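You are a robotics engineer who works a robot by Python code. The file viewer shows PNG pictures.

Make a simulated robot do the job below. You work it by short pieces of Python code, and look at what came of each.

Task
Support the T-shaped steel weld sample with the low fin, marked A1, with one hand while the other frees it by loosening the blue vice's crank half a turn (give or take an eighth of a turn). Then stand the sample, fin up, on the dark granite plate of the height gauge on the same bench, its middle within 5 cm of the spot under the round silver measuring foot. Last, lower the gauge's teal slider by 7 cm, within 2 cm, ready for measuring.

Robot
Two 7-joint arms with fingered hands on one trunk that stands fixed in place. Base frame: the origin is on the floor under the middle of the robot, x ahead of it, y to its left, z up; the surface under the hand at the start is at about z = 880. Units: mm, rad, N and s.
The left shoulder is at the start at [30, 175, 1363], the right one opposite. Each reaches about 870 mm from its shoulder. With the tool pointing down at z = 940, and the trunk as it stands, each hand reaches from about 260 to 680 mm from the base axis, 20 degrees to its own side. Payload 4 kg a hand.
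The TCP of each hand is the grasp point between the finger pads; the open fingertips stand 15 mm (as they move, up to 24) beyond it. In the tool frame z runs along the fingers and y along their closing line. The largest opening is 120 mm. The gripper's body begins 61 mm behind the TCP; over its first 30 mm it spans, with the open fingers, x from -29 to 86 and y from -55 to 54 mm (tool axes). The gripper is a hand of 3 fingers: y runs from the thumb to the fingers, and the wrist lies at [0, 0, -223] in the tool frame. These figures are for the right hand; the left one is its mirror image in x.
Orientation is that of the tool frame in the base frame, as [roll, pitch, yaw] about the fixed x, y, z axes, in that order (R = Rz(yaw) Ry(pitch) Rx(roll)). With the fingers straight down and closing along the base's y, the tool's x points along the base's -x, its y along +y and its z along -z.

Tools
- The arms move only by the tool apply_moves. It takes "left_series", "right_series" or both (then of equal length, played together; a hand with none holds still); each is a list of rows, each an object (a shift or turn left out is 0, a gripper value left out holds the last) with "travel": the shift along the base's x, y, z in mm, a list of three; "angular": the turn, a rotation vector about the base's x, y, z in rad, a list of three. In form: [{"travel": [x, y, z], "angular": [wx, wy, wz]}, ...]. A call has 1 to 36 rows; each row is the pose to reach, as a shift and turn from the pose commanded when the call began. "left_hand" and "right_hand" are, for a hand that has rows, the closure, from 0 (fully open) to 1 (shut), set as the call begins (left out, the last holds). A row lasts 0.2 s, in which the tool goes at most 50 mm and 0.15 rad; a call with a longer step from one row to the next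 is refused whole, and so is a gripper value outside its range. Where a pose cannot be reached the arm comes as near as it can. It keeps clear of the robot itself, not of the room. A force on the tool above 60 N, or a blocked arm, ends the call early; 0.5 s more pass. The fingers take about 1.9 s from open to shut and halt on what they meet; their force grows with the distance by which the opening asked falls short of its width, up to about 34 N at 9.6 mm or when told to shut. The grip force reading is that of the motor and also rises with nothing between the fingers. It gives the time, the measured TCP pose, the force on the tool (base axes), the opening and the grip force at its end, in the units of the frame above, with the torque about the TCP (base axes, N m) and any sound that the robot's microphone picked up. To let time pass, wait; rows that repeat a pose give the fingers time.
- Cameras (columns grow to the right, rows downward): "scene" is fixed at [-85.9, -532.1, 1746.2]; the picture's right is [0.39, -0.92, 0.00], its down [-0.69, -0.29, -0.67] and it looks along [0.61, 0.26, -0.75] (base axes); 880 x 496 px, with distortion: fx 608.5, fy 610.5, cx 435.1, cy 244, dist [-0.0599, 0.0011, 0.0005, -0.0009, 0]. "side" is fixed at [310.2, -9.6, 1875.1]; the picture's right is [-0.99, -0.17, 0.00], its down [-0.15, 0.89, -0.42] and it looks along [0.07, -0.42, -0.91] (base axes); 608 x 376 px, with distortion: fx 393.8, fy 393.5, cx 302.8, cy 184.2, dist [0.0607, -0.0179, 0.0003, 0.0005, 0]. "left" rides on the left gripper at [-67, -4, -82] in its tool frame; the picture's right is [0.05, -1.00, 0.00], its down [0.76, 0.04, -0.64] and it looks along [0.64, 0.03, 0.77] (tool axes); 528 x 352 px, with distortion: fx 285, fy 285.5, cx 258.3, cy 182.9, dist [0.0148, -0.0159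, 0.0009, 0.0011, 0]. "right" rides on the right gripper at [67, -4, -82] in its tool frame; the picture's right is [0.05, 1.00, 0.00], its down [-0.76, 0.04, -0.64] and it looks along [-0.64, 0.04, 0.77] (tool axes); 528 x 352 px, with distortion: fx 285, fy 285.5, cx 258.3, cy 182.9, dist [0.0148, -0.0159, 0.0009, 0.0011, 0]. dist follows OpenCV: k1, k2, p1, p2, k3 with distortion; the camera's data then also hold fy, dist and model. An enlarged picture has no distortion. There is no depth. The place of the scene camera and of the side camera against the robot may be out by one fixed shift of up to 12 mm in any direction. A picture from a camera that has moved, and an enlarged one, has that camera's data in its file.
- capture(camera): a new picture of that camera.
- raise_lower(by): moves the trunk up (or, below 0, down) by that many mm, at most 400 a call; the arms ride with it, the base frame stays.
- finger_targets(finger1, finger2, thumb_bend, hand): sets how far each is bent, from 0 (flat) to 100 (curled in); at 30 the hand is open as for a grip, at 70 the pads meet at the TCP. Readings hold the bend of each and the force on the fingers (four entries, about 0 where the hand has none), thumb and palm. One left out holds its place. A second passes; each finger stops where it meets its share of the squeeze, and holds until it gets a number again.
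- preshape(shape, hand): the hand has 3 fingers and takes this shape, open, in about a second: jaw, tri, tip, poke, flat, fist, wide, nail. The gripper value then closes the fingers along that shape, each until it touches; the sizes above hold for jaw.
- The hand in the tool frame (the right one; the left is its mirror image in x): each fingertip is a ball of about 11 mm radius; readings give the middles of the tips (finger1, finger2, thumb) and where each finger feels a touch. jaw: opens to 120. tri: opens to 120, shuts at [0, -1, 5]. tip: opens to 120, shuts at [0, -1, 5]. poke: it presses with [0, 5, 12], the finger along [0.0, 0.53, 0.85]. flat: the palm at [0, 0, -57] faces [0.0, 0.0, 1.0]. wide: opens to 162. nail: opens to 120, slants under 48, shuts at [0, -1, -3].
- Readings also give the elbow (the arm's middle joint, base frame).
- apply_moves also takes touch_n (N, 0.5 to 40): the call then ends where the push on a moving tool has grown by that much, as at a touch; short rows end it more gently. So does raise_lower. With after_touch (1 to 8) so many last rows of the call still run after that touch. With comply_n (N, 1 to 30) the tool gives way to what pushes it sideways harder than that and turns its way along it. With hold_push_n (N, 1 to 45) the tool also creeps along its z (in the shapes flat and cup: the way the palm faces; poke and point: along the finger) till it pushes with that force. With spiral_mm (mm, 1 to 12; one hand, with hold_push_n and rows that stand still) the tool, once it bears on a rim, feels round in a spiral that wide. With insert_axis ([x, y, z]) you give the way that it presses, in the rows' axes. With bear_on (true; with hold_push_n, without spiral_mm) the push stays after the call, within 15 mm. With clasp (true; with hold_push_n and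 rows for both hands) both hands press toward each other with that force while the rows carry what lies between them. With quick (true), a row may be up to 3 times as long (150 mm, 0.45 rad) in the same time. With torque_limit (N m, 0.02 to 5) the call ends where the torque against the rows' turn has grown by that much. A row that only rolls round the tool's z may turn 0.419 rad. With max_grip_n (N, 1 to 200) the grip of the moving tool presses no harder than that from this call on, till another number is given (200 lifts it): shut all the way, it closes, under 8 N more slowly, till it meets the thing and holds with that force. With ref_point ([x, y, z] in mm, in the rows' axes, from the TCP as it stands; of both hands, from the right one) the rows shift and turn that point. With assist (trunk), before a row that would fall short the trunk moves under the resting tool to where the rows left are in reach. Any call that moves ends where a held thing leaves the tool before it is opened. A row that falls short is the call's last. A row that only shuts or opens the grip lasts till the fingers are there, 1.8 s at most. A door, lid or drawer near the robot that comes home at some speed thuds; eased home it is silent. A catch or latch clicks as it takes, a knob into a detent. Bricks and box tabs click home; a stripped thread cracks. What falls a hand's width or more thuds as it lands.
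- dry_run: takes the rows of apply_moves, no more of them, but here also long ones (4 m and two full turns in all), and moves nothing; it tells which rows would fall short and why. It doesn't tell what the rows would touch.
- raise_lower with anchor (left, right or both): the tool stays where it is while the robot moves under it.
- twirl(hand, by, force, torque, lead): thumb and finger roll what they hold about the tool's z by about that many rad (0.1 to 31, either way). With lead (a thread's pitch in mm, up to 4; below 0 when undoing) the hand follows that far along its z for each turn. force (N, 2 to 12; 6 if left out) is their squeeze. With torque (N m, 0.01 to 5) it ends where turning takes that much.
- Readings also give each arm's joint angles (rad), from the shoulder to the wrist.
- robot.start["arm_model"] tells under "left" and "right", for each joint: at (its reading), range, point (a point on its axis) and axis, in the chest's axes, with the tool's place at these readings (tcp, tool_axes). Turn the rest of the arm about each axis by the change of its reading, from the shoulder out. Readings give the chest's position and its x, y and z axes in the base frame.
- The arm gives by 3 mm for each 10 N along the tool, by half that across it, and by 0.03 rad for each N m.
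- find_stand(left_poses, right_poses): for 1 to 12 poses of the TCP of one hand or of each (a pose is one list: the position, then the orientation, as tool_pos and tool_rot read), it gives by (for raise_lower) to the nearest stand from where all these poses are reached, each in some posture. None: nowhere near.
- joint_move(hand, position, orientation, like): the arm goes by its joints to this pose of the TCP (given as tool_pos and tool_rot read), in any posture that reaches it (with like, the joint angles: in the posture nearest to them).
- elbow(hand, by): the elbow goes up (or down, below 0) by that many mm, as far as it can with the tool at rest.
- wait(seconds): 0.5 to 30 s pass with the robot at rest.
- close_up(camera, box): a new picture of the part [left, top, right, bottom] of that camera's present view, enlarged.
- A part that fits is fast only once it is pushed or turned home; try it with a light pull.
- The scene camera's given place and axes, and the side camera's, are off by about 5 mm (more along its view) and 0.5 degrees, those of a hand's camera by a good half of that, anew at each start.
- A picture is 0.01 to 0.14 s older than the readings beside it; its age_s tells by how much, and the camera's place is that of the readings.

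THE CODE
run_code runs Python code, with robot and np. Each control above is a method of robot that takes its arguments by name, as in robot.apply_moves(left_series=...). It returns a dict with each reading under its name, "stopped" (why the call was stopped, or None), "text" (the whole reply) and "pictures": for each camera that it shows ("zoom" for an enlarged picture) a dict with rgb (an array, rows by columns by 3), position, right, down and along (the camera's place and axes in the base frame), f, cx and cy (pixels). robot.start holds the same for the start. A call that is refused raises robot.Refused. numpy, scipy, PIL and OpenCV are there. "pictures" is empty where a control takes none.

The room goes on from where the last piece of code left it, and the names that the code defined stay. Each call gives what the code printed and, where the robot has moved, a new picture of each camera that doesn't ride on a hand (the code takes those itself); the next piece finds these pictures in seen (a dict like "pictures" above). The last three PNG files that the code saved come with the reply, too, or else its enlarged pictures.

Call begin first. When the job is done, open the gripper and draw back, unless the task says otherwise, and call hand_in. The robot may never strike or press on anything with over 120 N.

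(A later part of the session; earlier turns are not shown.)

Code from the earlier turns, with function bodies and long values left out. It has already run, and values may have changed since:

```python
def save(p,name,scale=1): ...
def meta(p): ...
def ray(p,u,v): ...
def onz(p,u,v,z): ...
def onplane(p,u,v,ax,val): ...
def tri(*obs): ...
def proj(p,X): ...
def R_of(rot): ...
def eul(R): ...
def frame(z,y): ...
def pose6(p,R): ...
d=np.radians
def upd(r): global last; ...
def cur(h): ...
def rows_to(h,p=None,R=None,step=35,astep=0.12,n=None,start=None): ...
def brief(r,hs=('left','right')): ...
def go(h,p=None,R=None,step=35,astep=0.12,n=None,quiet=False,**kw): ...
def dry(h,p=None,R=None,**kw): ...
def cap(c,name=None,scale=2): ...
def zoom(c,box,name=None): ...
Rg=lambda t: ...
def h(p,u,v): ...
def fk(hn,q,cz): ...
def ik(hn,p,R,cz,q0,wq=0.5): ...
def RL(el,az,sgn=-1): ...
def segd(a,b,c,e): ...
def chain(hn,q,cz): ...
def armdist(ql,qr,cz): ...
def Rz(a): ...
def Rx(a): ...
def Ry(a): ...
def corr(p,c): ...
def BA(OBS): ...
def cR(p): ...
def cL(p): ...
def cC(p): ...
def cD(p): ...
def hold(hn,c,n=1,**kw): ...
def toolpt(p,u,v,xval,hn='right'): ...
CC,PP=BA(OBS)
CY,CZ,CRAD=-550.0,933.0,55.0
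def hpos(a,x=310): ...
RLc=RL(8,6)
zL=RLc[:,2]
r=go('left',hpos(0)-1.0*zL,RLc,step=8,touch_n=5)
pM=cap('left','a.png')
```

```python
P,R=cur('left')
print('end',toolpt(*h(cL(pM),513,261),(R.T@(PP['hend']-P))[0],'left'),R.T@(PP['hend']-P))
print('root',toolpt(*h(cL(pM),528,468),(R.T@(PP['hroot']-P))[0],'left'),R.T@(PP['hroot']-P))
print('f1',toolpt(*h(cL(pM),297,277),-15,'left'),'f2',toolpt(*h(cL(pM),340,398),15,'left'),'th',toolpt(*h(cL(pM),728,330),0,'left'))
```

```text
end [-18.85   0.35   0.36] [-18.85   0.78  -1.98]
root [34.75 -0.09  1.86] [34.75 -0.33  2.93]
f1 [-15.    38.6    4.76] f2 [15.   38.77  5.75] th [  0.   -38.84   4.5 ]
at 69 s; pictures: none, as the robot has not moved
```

```python
r=upd(robot.apply_moves(left_series=[{'travel':[2,0,0]},{'travel':[4,0,0]}])); brief(r,('left',))
r=hold('left',1.0,n=8,max_grip_n=30)
brief(r,('left',)); print(r.get('left_touch'))
pM=cap('left','a.png')
```

```text
t 69.9 stopped: None
  left pos [312.1, -549.9, 989.2] rot [1.703, -0.023, 0.105] F [-0.4, 0.7, -0.1] T [0.0, -0.01, -0.03] open 60.5 grip 0.0
    q [-0.517, 1.803, 1.014, 1.15, -0.375, -0.271, -1.115] elbow [293.0, -31.0, 1088.7]
   left joints allow a turn about the tool's z of: [2.618, -5.236] | chest position: [1.6, 0.2, 1118.2]
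left c 1.0 open 18.7 grip 29.8 tips [[-15.0, 15.8, 3.9], [15.2, 16.3, 4.4], [0.1, -20.3, 1.2]] bend [72.0, 67.0, 63.0] ff [11.3, 12.7, 0.0, 0.0, 24.9, 0.0] F [0.3, -4.2, 0.1] T [-0.04, -0.01, 0.02] None
t 73.5 stopped: None
  left pos [311.9, -551.3, 987.7] rot [1.702, -0.023, 0.107] F [0.3, -4.2, 0.1] T [-0.04, -0.01, 0.02] open 18.7 grip 29.8
    q [-0.518, 1.808, 1.018, 1.145, -0.38, -0.271, -1.115] elbow [291.9, -31.2, 1092.0]
   left joints allow a turn about the tool's z of: [2.618, -5.236] | chest position: [1.6, -0.1, 1118.2]
[[-14.7, 8.3, 1.5], [15.4, 9.8, 1.9], [-0.1, -12.6, -0.5]]
at 74 s; pictures: scene, side, a.png
```

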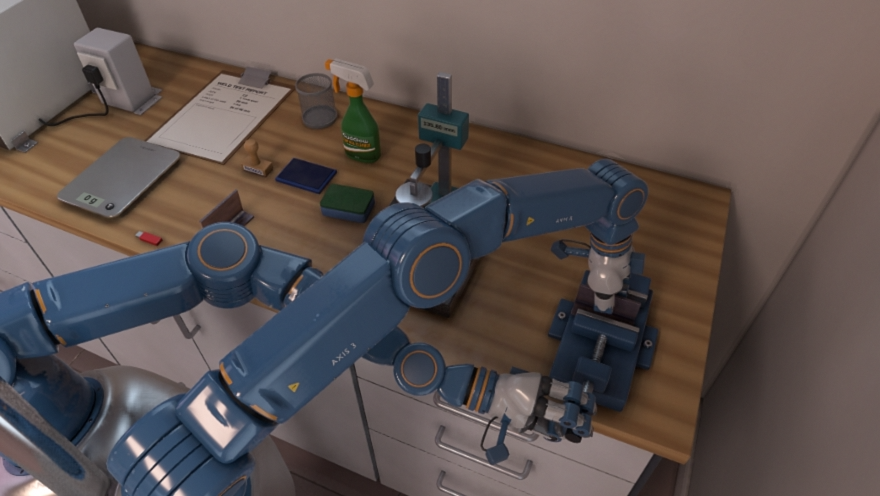

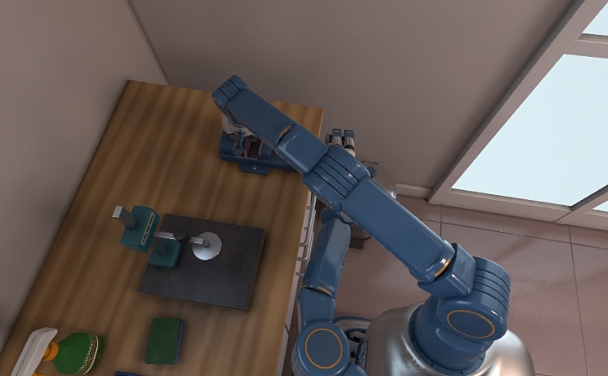

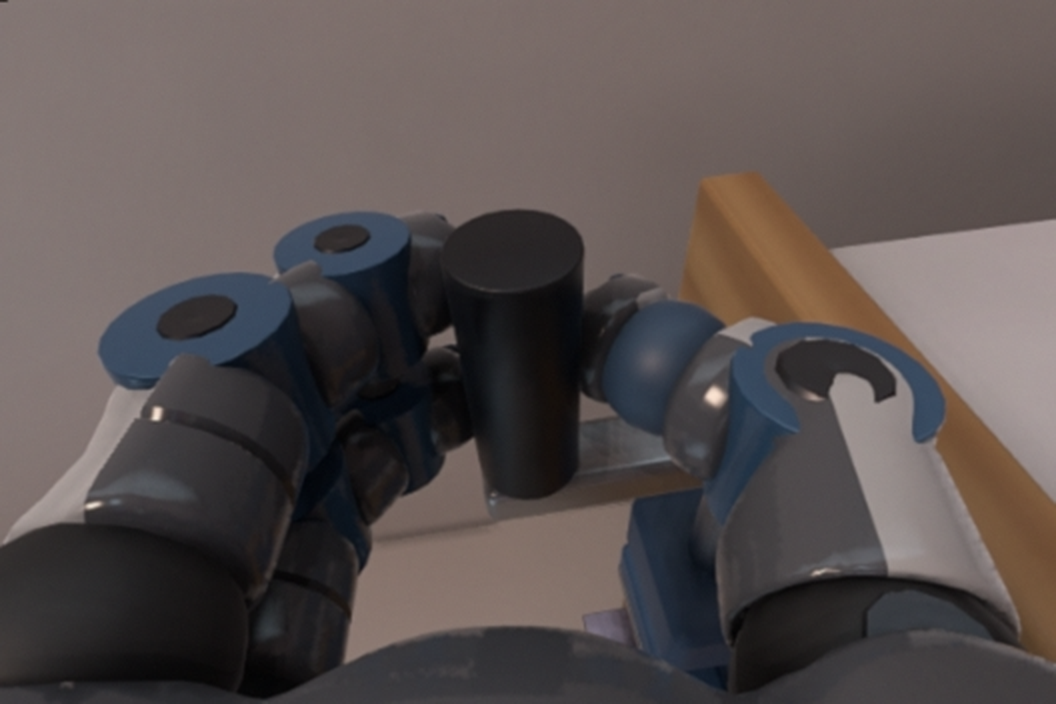

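```python
ang=0.0
def crank(a1,stepdeg=4,**kw):
    global ang
    n=int(np.ceil(abs(a1-ang)/stepdeg))
    rows=[{'travel':list(map(float,hpos(ang+(a1-ang)*(i+1)/n)-hpos(ang)))} for i in range(n)]
    r=upd(robot.apply_moves(left_series=rows,**kw))
    if r['stopped'] is None: ang=a1
    p=np.array(r['left_tool_pos']); a=np.degrees(np.arctan2(p[1]-CY,p[2]-CZ)); F=np.array(r['left_ft_force'])
    tn=np.array([0,np.cos(d(a)),-np.sin(d(a))]); rd=np.array([0,np.sin(d(a)),np.cos(d(a))])
    print('stopped',r['stopped'],'pos',p,'ang %.1f rad %.1f Ft %.1f Fr %.1f Fx %.1f'%(a,np.hypot(p[1]-CY,p[2]-CZ),F@tn,F@rd,F[0]),'T',r['left_wrist_torque'],'open',r['left_opening'],'tips',r['left_fingertips'],'touch',r.get('left_touch'))
    print('   right',r['right_tool_pos'],r['right_ft_force'],r['right_wrist_torque'],r['right_opening'],r['right_finger forces'],'chest',r['chest position'],[l for l in r['text'].split('\n') if 'sound' in l or 'heard' in l])
    return r
r=crank(8,2,touch_n=25)
if r['stopped'] is None: r=crank(20,3,touch_n=25)
pM=cap('left','a.png')
```

```text
stopped None pos [ 310.5 -543.5  986.4] ang 6.9 rad 53.8 Ft -4.5 Fr 0.3 Fx 1.5 T [-0.06, -0.04, 0.09] open 18.9 tips [[-15.1, 14.9, 2.3], [15.3, 16.2, 2.7], [0.1, -20.3, 1.2]] touch [[-14.7, 9.1, -1.0], [15.5, 9.2, 1.4], [0.0, -11.8, -1.1]]
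   right [558.9, -541.5, 953.5] [0.7, 0.8, -0.8] [0.05, -0.1, 0.0] 1.6 [12.5, 11.6, 0.0, 0.0, 24.0, 0.0] chest [2.3, -1.3, 1118.6] []
stopped None pos [ 311.3 -533.4  980.5] ang 19.3 rad 50.3 Ft -4.4 Fr -2.6 Fx 1.4 T [-0.05, -0.09, 0.05] open 17.6 tips [[-14.7, 13.3, 1.9], [15.0, 14.4, 2.3], [-0.3, -19.7, 1.7]] touch [[-15.9, 7.1, -3.0], [16.1, 7.4, -0.3], [-0.1, -11.4, -1.9]]
   right [559.5, -541.5, 952.9] [0.3, 0.0, -0.4] [0.04, -0.09, 0.0] 1.6 [12.6, 11.6, 0.0, 0.0, 24.8, 0.0] chest [2.5, -1.7, 1118.6] []
at 76 s; pictures: scene, side, a.png
```

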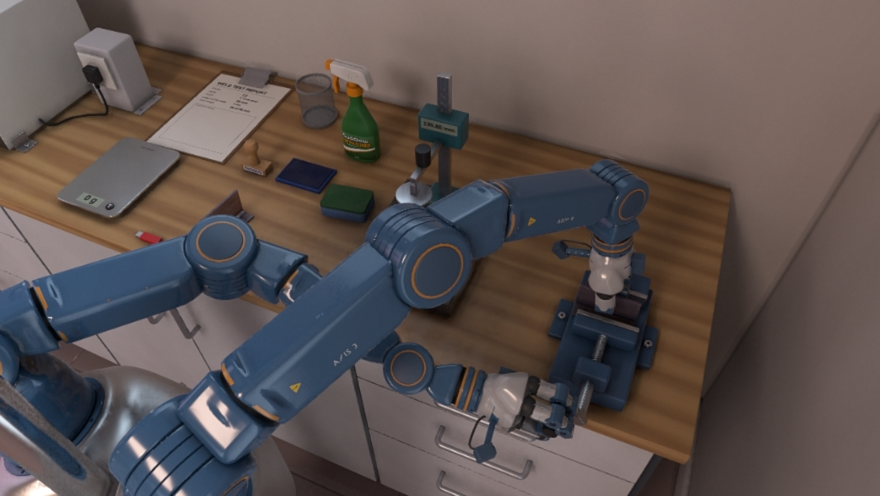

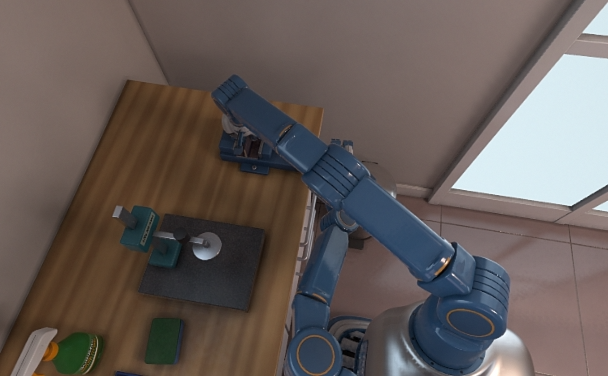

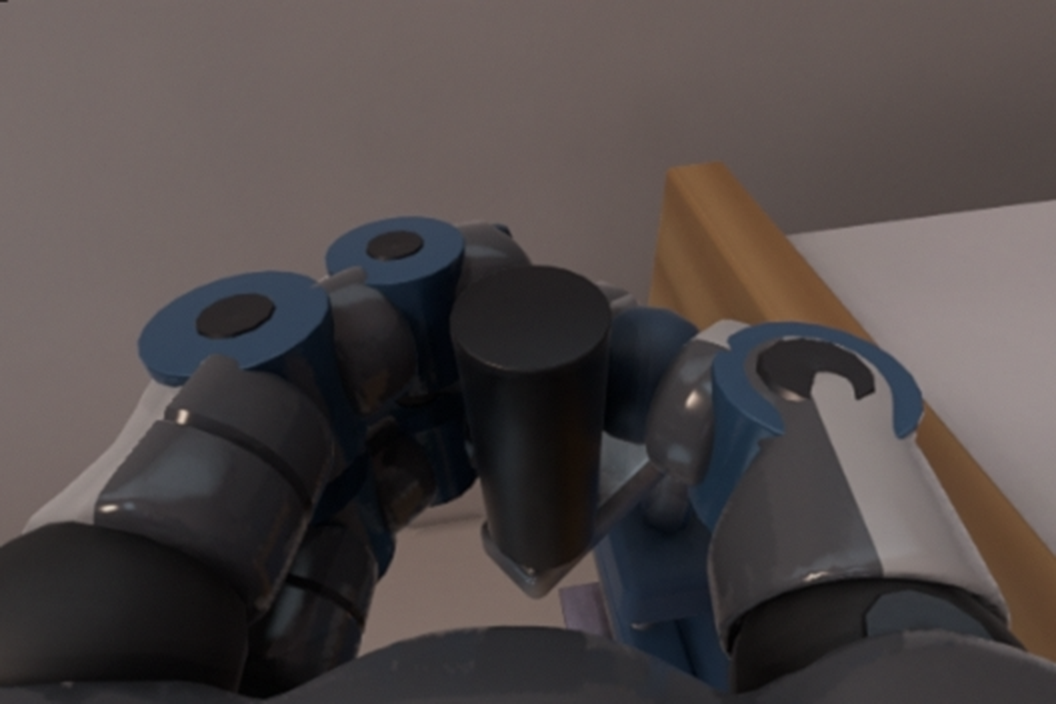

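```python
def handle_from(p,u,v,x=288.0):
    X=onplane(*h(cL(p),u,v),0,x); P,R=cur('left')
    print('handle',X,'ang %.1f rad %.1f'%(np.degrees(np.arctan2(X[1]-CY,X[2]-CZ)),np.hypot(X[1]-CY,X[2]-CZ)),'tool',R.T@(X-P)); return X
handle_from(pM,531,318)
r=upd(robot.wait(seconds=0.5)); print(r['text'])
zz=zoom('scene',[500,340,640,470],'b.png')
```

```text
handle [ 288.   -518.83  976.77] ang 35.5 rad 53.7 tool [-21.75  -5.48 -16.31]
t: 77.0
left_tool_pos: [311.1, -535.5, 975.8]
left_tool_rot: [1.707, -0.021, 0.101]
left_ft_force: [2.2, -11.2, -8.8]
left_mean force: [1.69, -10.91, -8.19]
left_wrist_torque: [-0.21, -0.05, -0.09]
left_opening: 12.3
left_finger_force: 30.1
left_shape: jaw
left_bend: [79.0, 78.0, 66.0]
left_finger forces: [1.7, 4.4, 0.0, 0.0, 19.3, 0.1]
left_fingertips: [[-15.1, 5.8, -1.6], [14.5, 8.3, 1.1], [0.8, -12.6, -0.6]]
left_touch: [[-14.0, 1.9, -9.4], [16.3, 3.1, -7.5], [0.9, -8.9, -9.0]]
left_joint angles: [-0.461, 1.798, 0.998, 1.236, -0.393, -0.305, -1.119]
left_elbow: [303.5, -18.1, 1087.9]
right_tool_pos: [559.8, -541.9, 953.9]
right_tool_rot: [3.137, 0.17, 1.572]
right_ft_force: [-2.0, 1.0, 1.6]
right_mean force: [-0.68, 1.13, 1.3]
right_wrist_torque: [0.04, -0.13, 0.01]
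right_opening: 1.6
right_finger_force: 24.8
right_shape: jaw
right_bend: [66.0, 66.0, 69.0]
right_finger forces: [12.5, 11.9, 0.1, 0.0, 25.4, 0.1]
right_fingertips: [[15.4, 10.2, 7.4], [-15.1, 9.5, 6.6], [0.3, -11.2, 2.1]]
right_touch: [[15.1, 1.5, 7.1], [-14.8, 1.8, 6.9], [0.6, -2.7, 3.2]]
right_joint angles: [0.267, 1.023, -0.703, 0.735, 0.171, 1.185, -0.625]
right_elbow: [313.3, -321.3, 1223.5]
trunk travel left (down, up): [-180.0, 360.0]
chest position: [1.0, -1.8, 1118.3]
chest axes: [[1.0, 0.0, -0.0011], [0.0, 1.0, 0.002], [0.0011, -0.002, 1.0]]
at 77 s; pictures: scene, side, b.png
```

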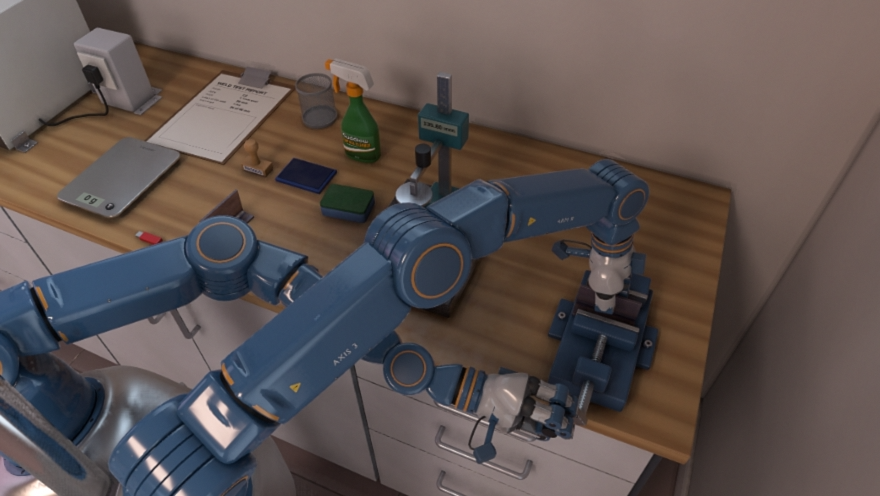

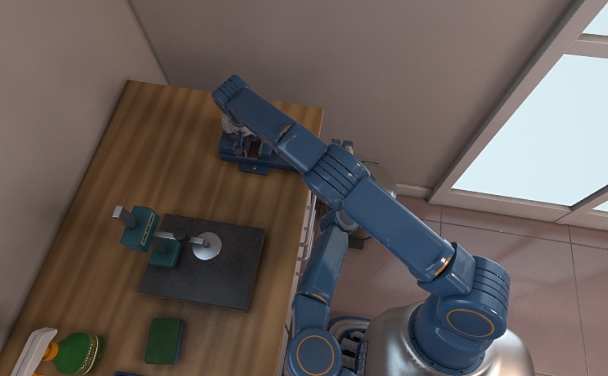

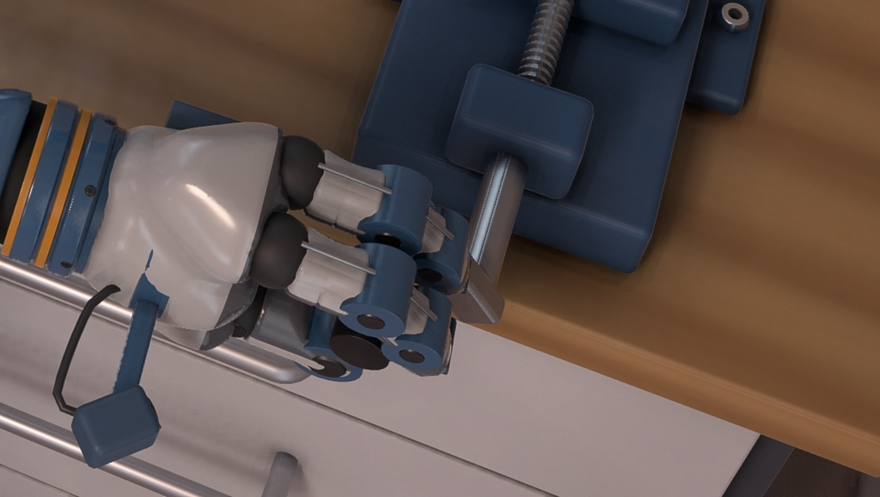

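```python
cmdL=np.array([311.8,-531.2,985.2])
def tcp_for(a,dz,dy=0): 
    p=hpos(a,312)+dz*RLc[:,2]+dy*RLc[:,1]; p[0]=312-2*a/180; return p
def lpath(pts,**kw):
    global cmdL
    rows=[{'travel':list(map(float,p-cmdL))} for p in pts]
    r=upd(robot.apply_moves(left_series=rows,**kw))
    cmdL=np.array(pts[-1]) if r['stopped'] is None else np.array(r['left_tool_pos'])
    print('stopped',r['stopped'],'cmd',cmdL,'pos',r['left_tool_pos'],'F',r['left_ft_force'],'T',r['left_wrist_torque'],'open',r['left_opening'],'tips',r['left_fingertips'],'touch',r.get('left_touch'),r['left_finger forces'])
    print('   right',r['right_tool_pos'],r['right_ft_force'],r['right_wrist_torque'],r['right_opening'],r['right_finger forces'],'chest',r['chest position'],[l for l in r['text'].split('\n') if 'sound' in l or 'heard' in l])
    return r
t0=tcp_for(40,17,1)
r=lpath([cmdL+(t0-cmdL)*k/3 for k in (1,2,3)],touch_n=25)
pM=cap('left','a.png')
r=lpath([tcp_for(a,17,1) for a in np.linspace(44,75,9)],touch_n=25)
pM2=cap('left','b.png')
```

```text
stopped None cmd [ 311.56 -531.53  973.76] pos [310.2, -534.0, 970.6] F [1.3, -8.1, -0.2] T [-0.09, -0.03, -0.08] open 8.8 tips [[-16.1, 3.1, -2.3], [14.6, 3.9, -1.0], [-0.1, -9.1, -2.0]] touch [[-15.1, 9.0, -14.9], [14.1, 4.0, -8.6], [1.4, -8.4, -15.1]] [1.9, 5.5, 0.1, 0.0, 14.4, 0.0]
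   right [559.7, -541.7, 954.0] [-0.1, -0.4, 0.3] [-0.01, -0.14, 0.0] 1.5 [12.3, 12.7, 0.1, 0.0, 25.2, 0.0] chest [1.7, -0.5, 1118.7] []
stopped None cmd [ 311.17 -513.76  945.86] pos [310.2, -519.2, 944.5] F [-0.5, -14.3, -0.3] T [-0.09, 0.0, 0.03] open 5.1 tips [[-15.1, -0.4, -0.1], [14.7, 1.9, 1.1], [0.2, -9.7, 0.8]] touch [[-15.7, 6.4, -16.8], [16.2, 6.4, -14.1], [0.7, -9.4, -14.9]] [3.3, 3.5, 0.0, 0.1, 12.3, 0.0]
   right [559.5, -541.7, 954.0] [1.1, 0.5, -0.5] [0.01, -0.18, 0.05] 1.5 [12.3, 12.7, 0.1, 0.0, 24.8, 0.0] chest [0.8, -2.4, 1119.8] []
at 80 s; pictures: scene, side, a.png, b.png
```

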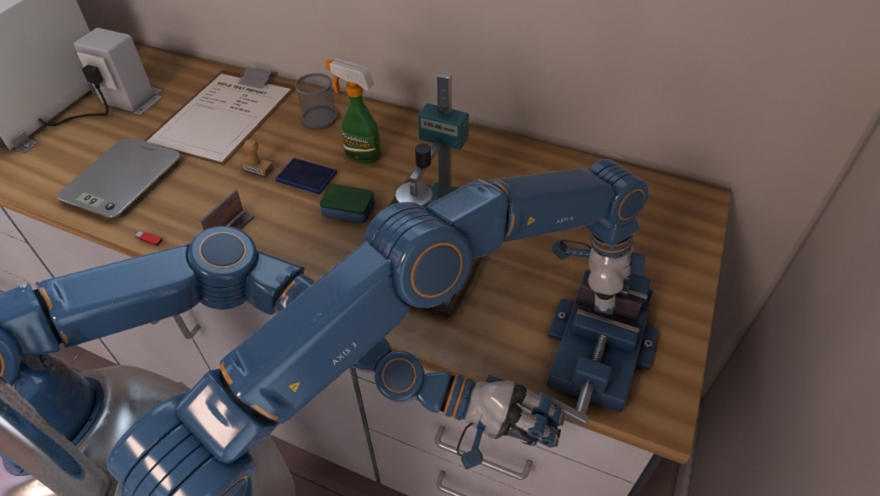

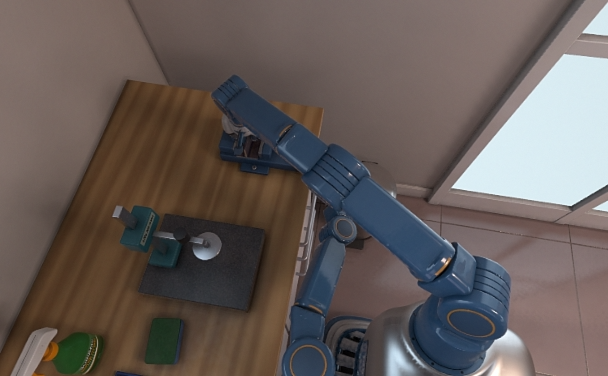

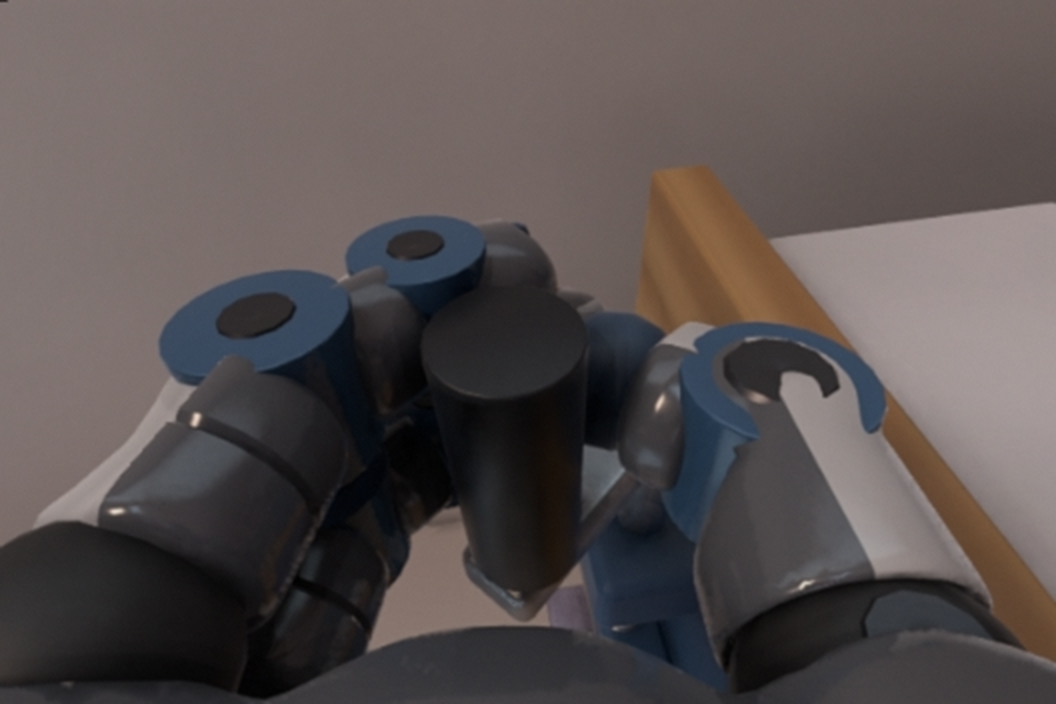

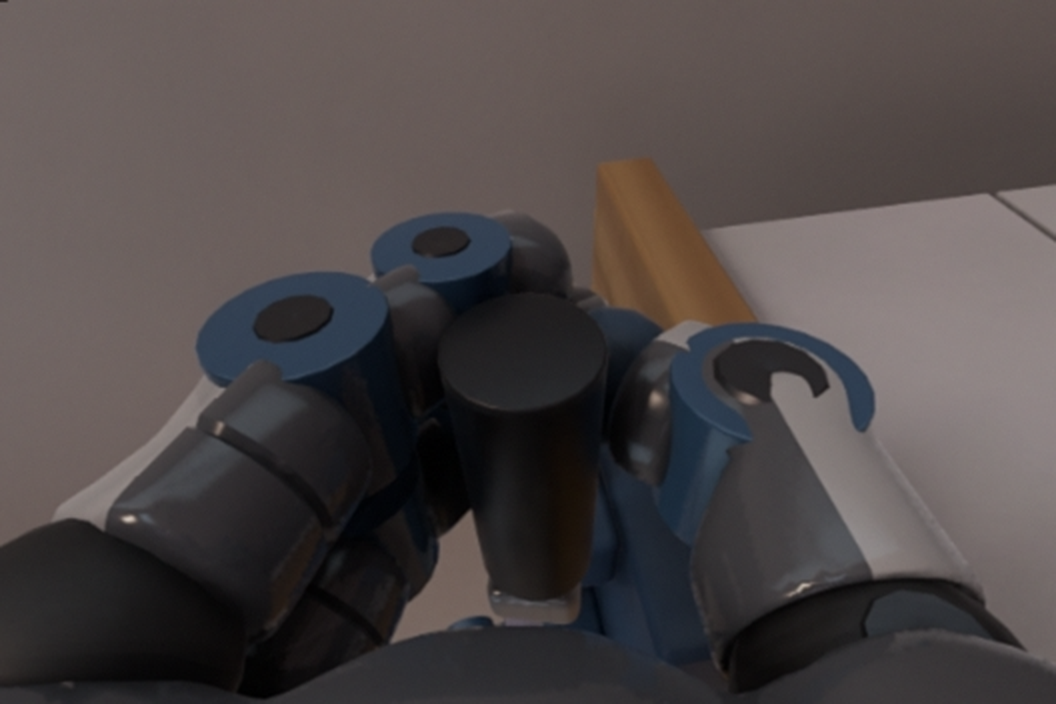

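```python
handle_from(pM2,523,351,287)
r=lpath([tcp_for(a,o,1) for a,o in zip(np.linspace(78,118,11),[19,21,22,23,23,23,23,23,23,23,23])],touch_n=25)
pM2=cap('left','a.png')
zz=zoom('scene',[490,340,630,470],'b.png')
pK4=cap('right','c.png')
```

```text
handle [ 287.   -498.23  946.84] ang 75.0 rad 53.6 tool [-20.84  -0.32 -23.43]
stopped None cmd [ 310.69 -524.23  904.97] pos [309.8, -526.7, 907.6] F [0.5, -9.6, 7.6] T [0.14, -0.09, 0.01] open 2.8 tips [[-16.1, -1.7, 0.9], [16.2, 1.5, 3.8], [-0.1, -8.3, 0.9]] touch [[-15.1, 5.8, -22.0], [16.0, 4.5, -18.6], [1.1, -10.7, -17.3]] [3.4, 9.6, 0.0, 0.0, 7.0, 0.0]
   right [558.6, -541.7, 953.1] [0.6, -1.0, -0.2] [-0.01, -0.1, -0.02] 1.5 [12.3, 12.1, 0.0, 0.0, 23.8, 0.0] chest [-0.5, -0.7, 1118.8] []
at 83 s; pictures: scene, side, a.png, b.png, c.png
```

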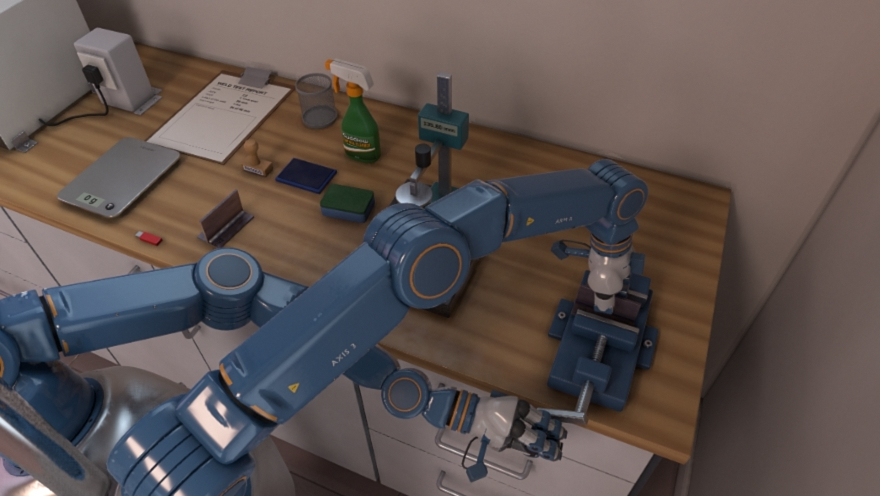

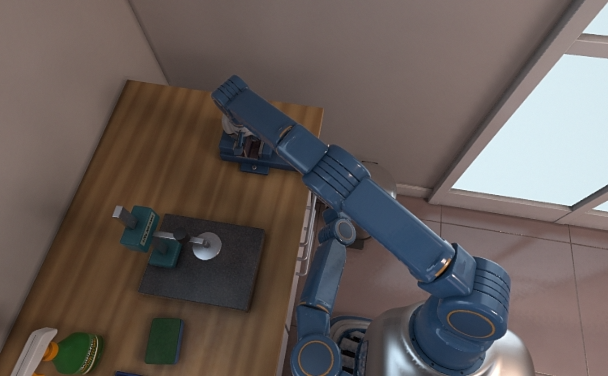

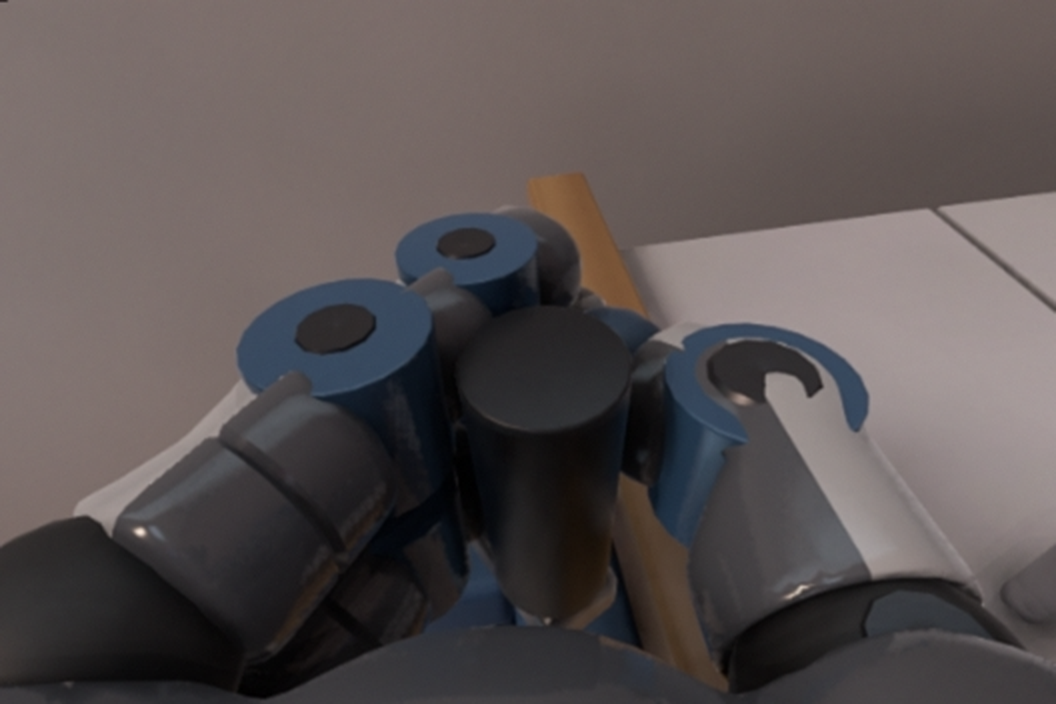

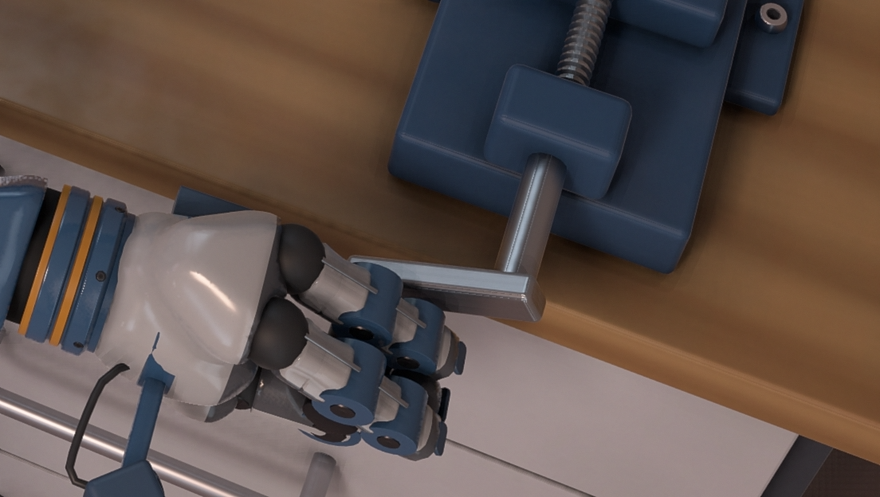

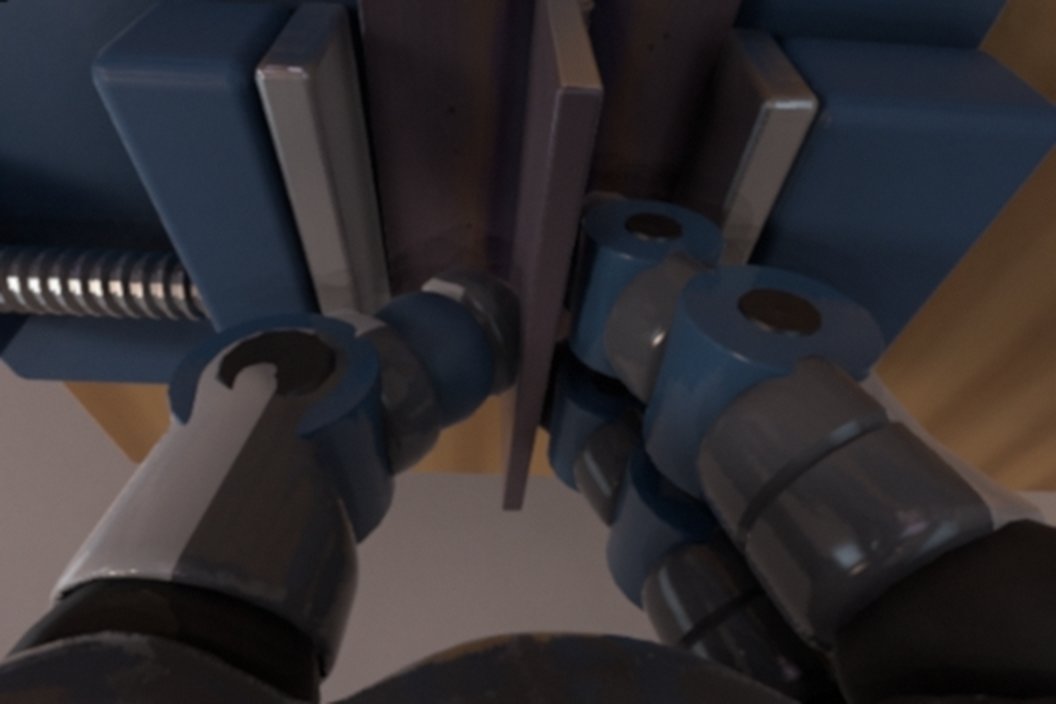

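```python
handle_from(pM2,544,369,287)
r=lpath([tcp_for(a,27,0) for a in np.linspace(121,152,9)],touch_n=20)
pM2=cap('left','a.png')
zz=zoom('scene',[490,340,630,470],'b.png')
```

```text
handle [ 287.   -501.64  906.21] ang 119.0 rad 55.3 tool [-20.19  -4.5  -26.87]
stopped None cmd [ 310.31 -550.77  880.68] pos [309.7, -552.8, 884.8] F [-1.6, -9.3, 11.8] T [0.39, 0.07, 0.05] open 0.1 tips [[-18.3, -3.9, 0.2], [18.5, -2.3, 2.4], [0.0, -0.8, -0.7]] touch [[-13.8, 3.1, -21.9], [14.4, 4.7, -20.7], [-2.5, -8.1, -18.2]] [13.7, 10.2, 0.1, 0.0, 8.4, 0.0]
   right [558.5, -541.3, 953.4] [-0.3, -0.3, 0.4] [0.03, -0.07, 0.01] 1.5 [12.2, 11.8, 0.0, 0.1, 23.8, 0.1] chest [0.2, -0.5, 1117.3] []
at 86 s; pictures: scene, side, a.png, b.png
```

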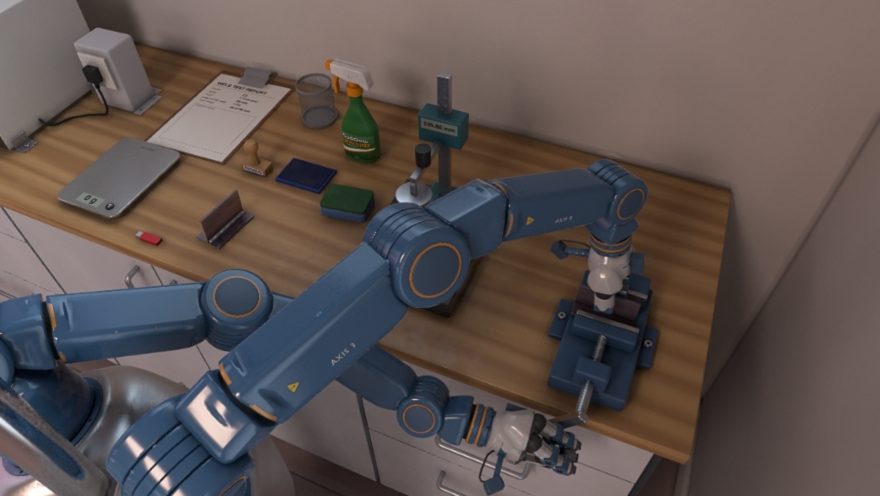

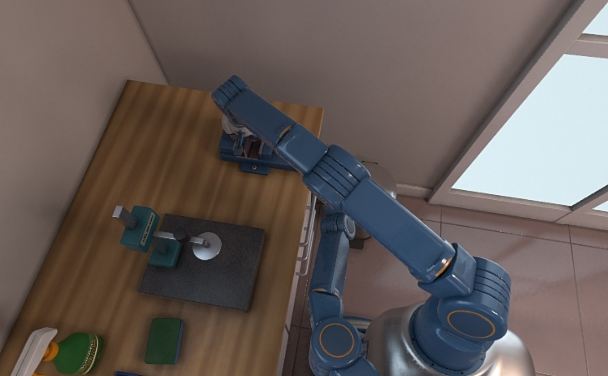

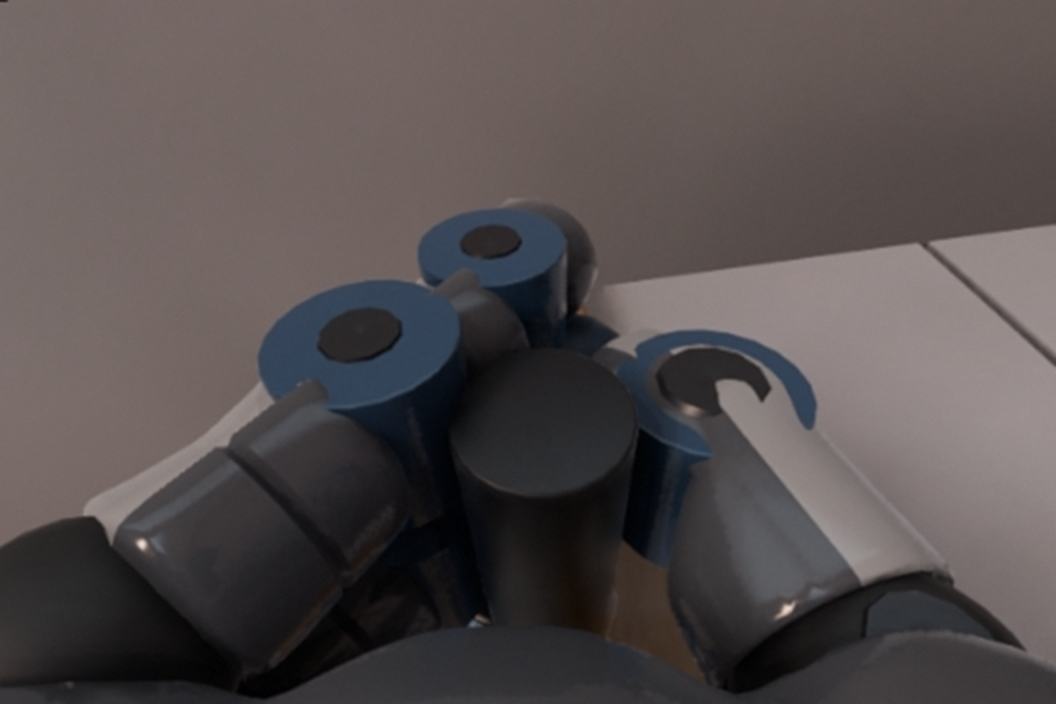

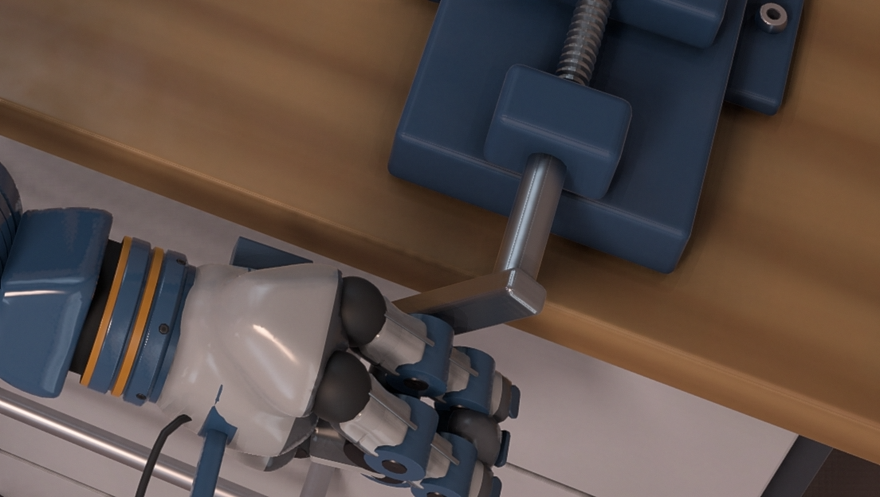

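```python
X=handle_from(pM2,544,422,286.5)
r=lpath([cmdL+[0,0,3],cmdL+[0,0,6]]+[cmdL+[0,0,6]]*6,left_hand=0.55)
pM2=cap('left','a.png')
```

```text
handle [ 286.5  -519.47  886.3 ] ang 146.8 rad 55.8 tool [-19.61  -2.87 -35.48]
stopped None cmd [ 310.31 -550.77  886.68] pos [309.8, -549.8, 886.7] F [-0.4, -0.4, 0.4] T [0.03, 0.03, 0.0] open 53.7 tips [[-16.1, 37.3, 4.7], [15.4, 37.1, 4.7], [0.0, -38.8, 2.9]] touch None [0.0, 0.0, 0.0, 0.1, 0.1, 0.1]
   right [558.7, -541.6, 953.3] [0.2, -0.2, 0.9] [0.04, -0.06, 0.03] 1.6 [11.8, 12.6, 0.0, 0.0, 24.4, 0.0] chest [1.7, 0.2, 1117.1] []
at 88 s; pictures: scene, side, a.png
```

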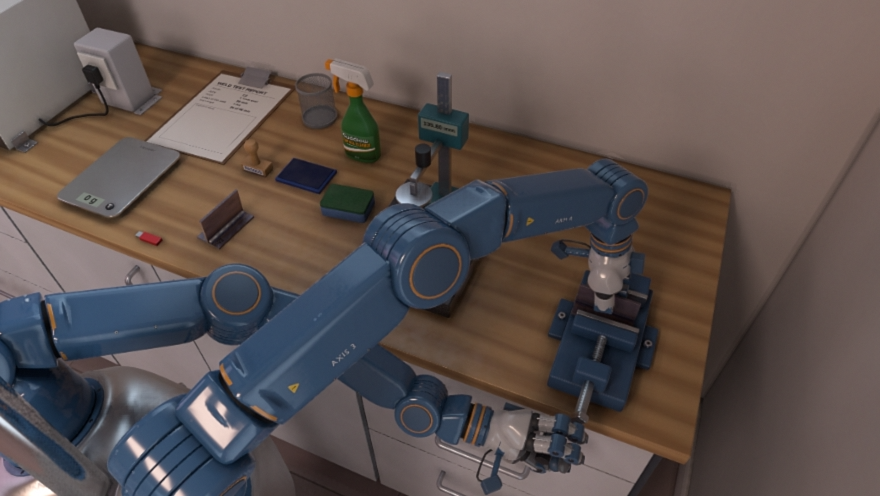

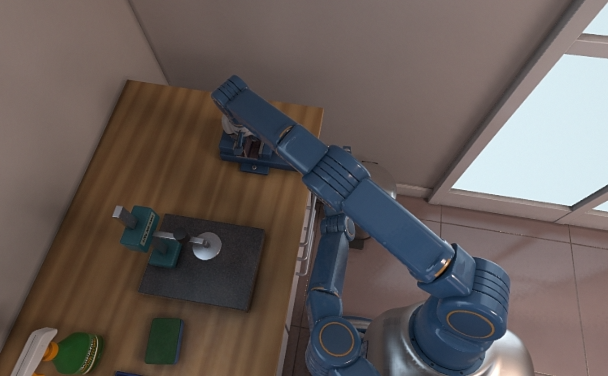

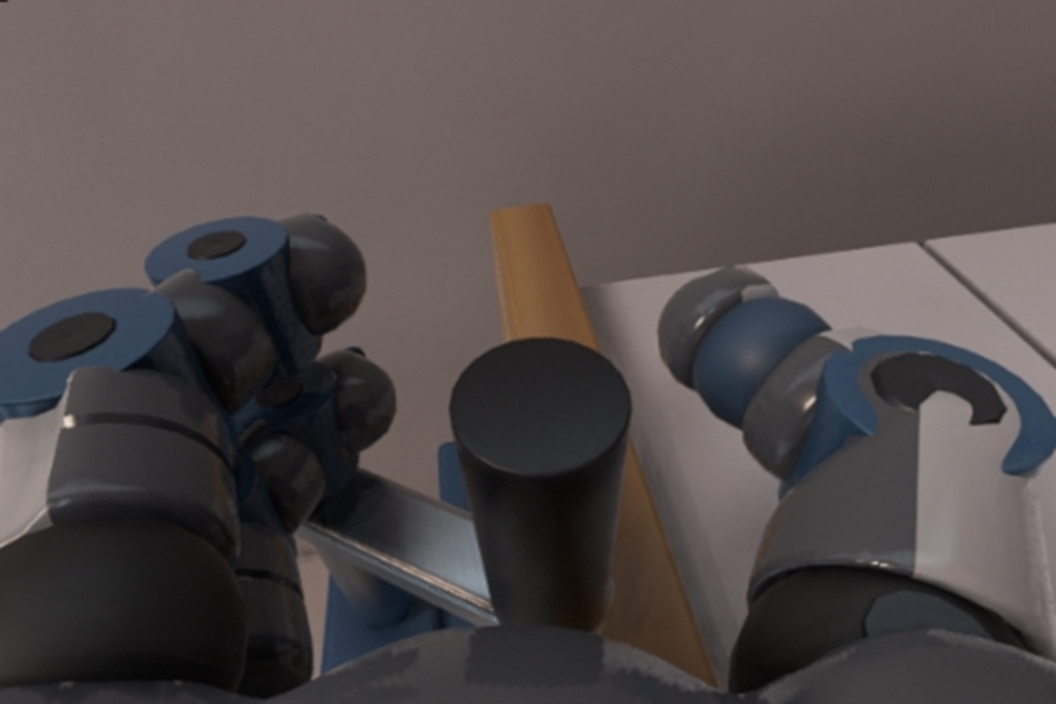

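```python
X=handle_from(pM2,540,406,286.5)
a0=np.degrees(np.arctan2(X[1]-CY,X[2]-CZ))
t0=tcp_for(a0,-28,0)
r=lpath([cmdL+(t0-cmdL)*k/6 for k in range(1,7)],touch_n=8)
r=hold('left',0.88,n=6)
pM3=cap('left','a.png')
```

```text
handle [ 286.5  -518.85  886.38] ang 146.3 rad 56.1 tool [-20.    -4.38 -32.89]
stopped None cmd [ 310.37 -491.87  891.16] pos [308.5, -490.3, 890.7] F [-0.6, 0.1, -0.5] T [0.02, 0.0, 0.02] open 54.1 tips [[-16.1, 37.3, 4.7], [15.4, 37.1, 4.7], [0.0, -38.8, 2.9]] touch None [0.0, 0.0, 0.0, 0.0, 0.0, 0.0]
   right [558.7, -541.4, 953.3] [-0.8, -0.5, -0.1] [0.02, -0.09, 0.01] 1.6 [11.8, 12.5, 0.0, 0.0, 24.5, 0.1] chest [0.7, 0.3, 1118.8] []
left c 0.88 open 15.5 grip 0.0 tips [[-16.0, 18.0, 5.2], [15.6, 17.9, 5.0], [0.1, -19.5, 3.1]] bend [65.0, 65.0, 65.0] ff [0.1, 0.1, 0.1, 0.1, 0.1, 0.0] F [0.4, 0.5, 0.0] T [0.0, -0.01, 0.03] None
at 93 s; pictures: scene, side, a.png
```

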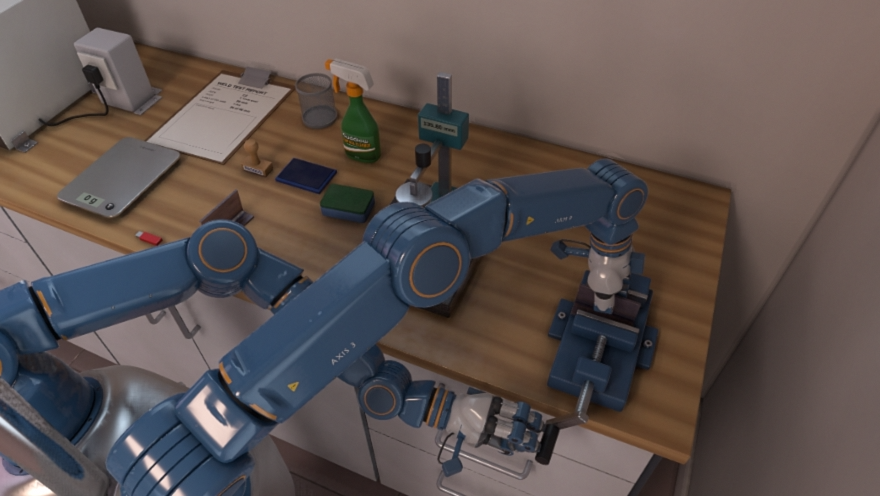

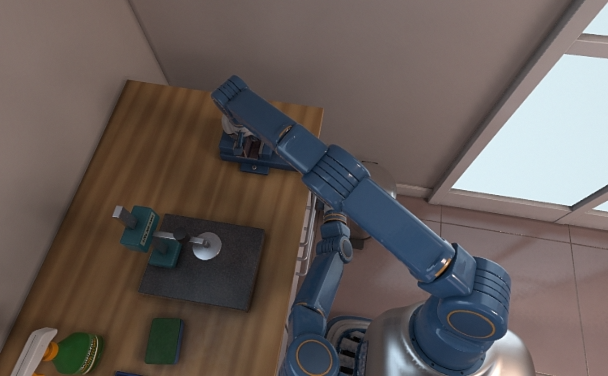

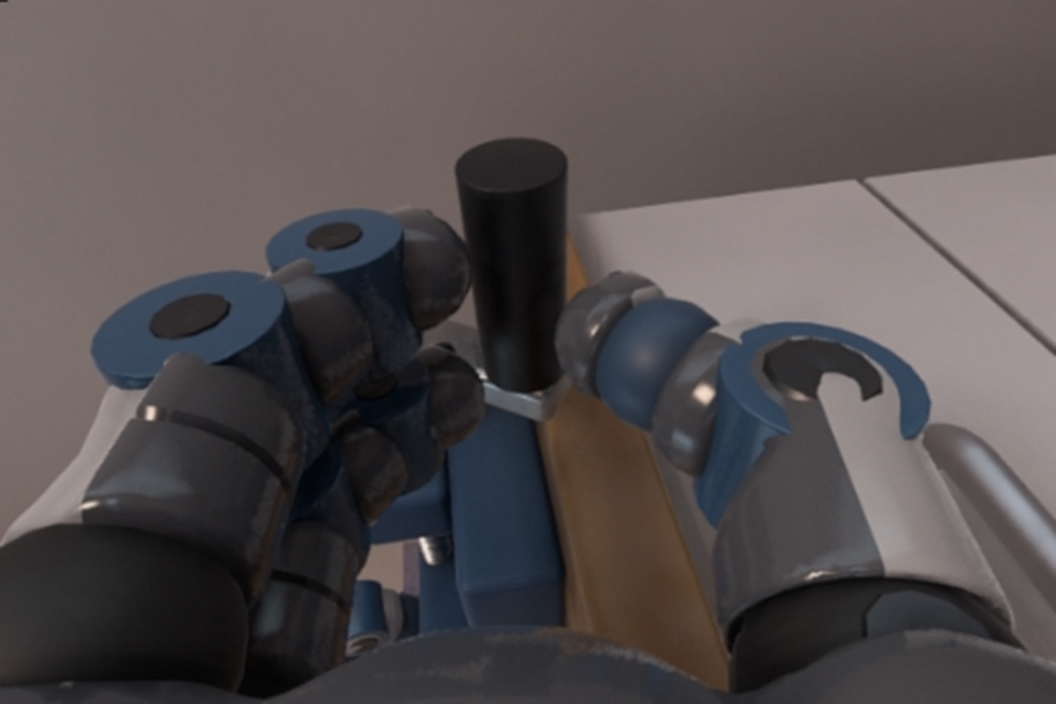

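```python
handle_from(pM3,511,165,286.5)
r=hold('left',0.95,n=5)
pts=[tcp_for(147,-24,1),tcp_for(147,-20,1),tcp_for(148,-18,1)]+[tcp_for(a,-17,0) for a in np.linspace(151,170,7)]
r=lpath(pts,touch_n=18)
pM3=cap('left','a.png')
```

```text
handle [ 286.5  -519.61  886.18] ang 147.0 rad 55.8 tool [-25.36   0.    27.  ]
left c 0.95 open 5.5 grip 0.1 tips [[-15.9, 13.8, 3.2], [15.4, 13.1, 5.2], [0.4, -15.1, 3.8]] bend [73.0, 73.0, 68.0] ff [0.0, 0.0, 0.0, 0.0, 0.1, 0.0] F [-0.1, -0.8, -1.1] T [0.0, -0.02, 0.02] None
stopped None cmd [ 310.11 -523.71  881.2 ] pos [309.4, -523.5, 881.3] F [0.8, 1.6, 0.8] T [0.0, 0.02, -0.04] open 5.4 tips [[-14.7, 13.2, 4.6], [15.4, 13.1, 5.2], [0.1, -14.4, 2.3]] touch [[-15.4, 7.1, 10.3], None, [-1.3, -7.8, 12.3]] [2.1, 0.0, 0.0, 0.0, 1.0, 0.1]
   right [558.8, -541.2, 953.3] [0.4, -0.6, 0.3] [0.03, -0.1, -0.01] 1.6 [11.8, 12.4, 0.0, 0.0, 24.3, 0.1] chest [0.7, 0.5, 1118.8] []
at 97 s; pictures: scene, side, a.png
```

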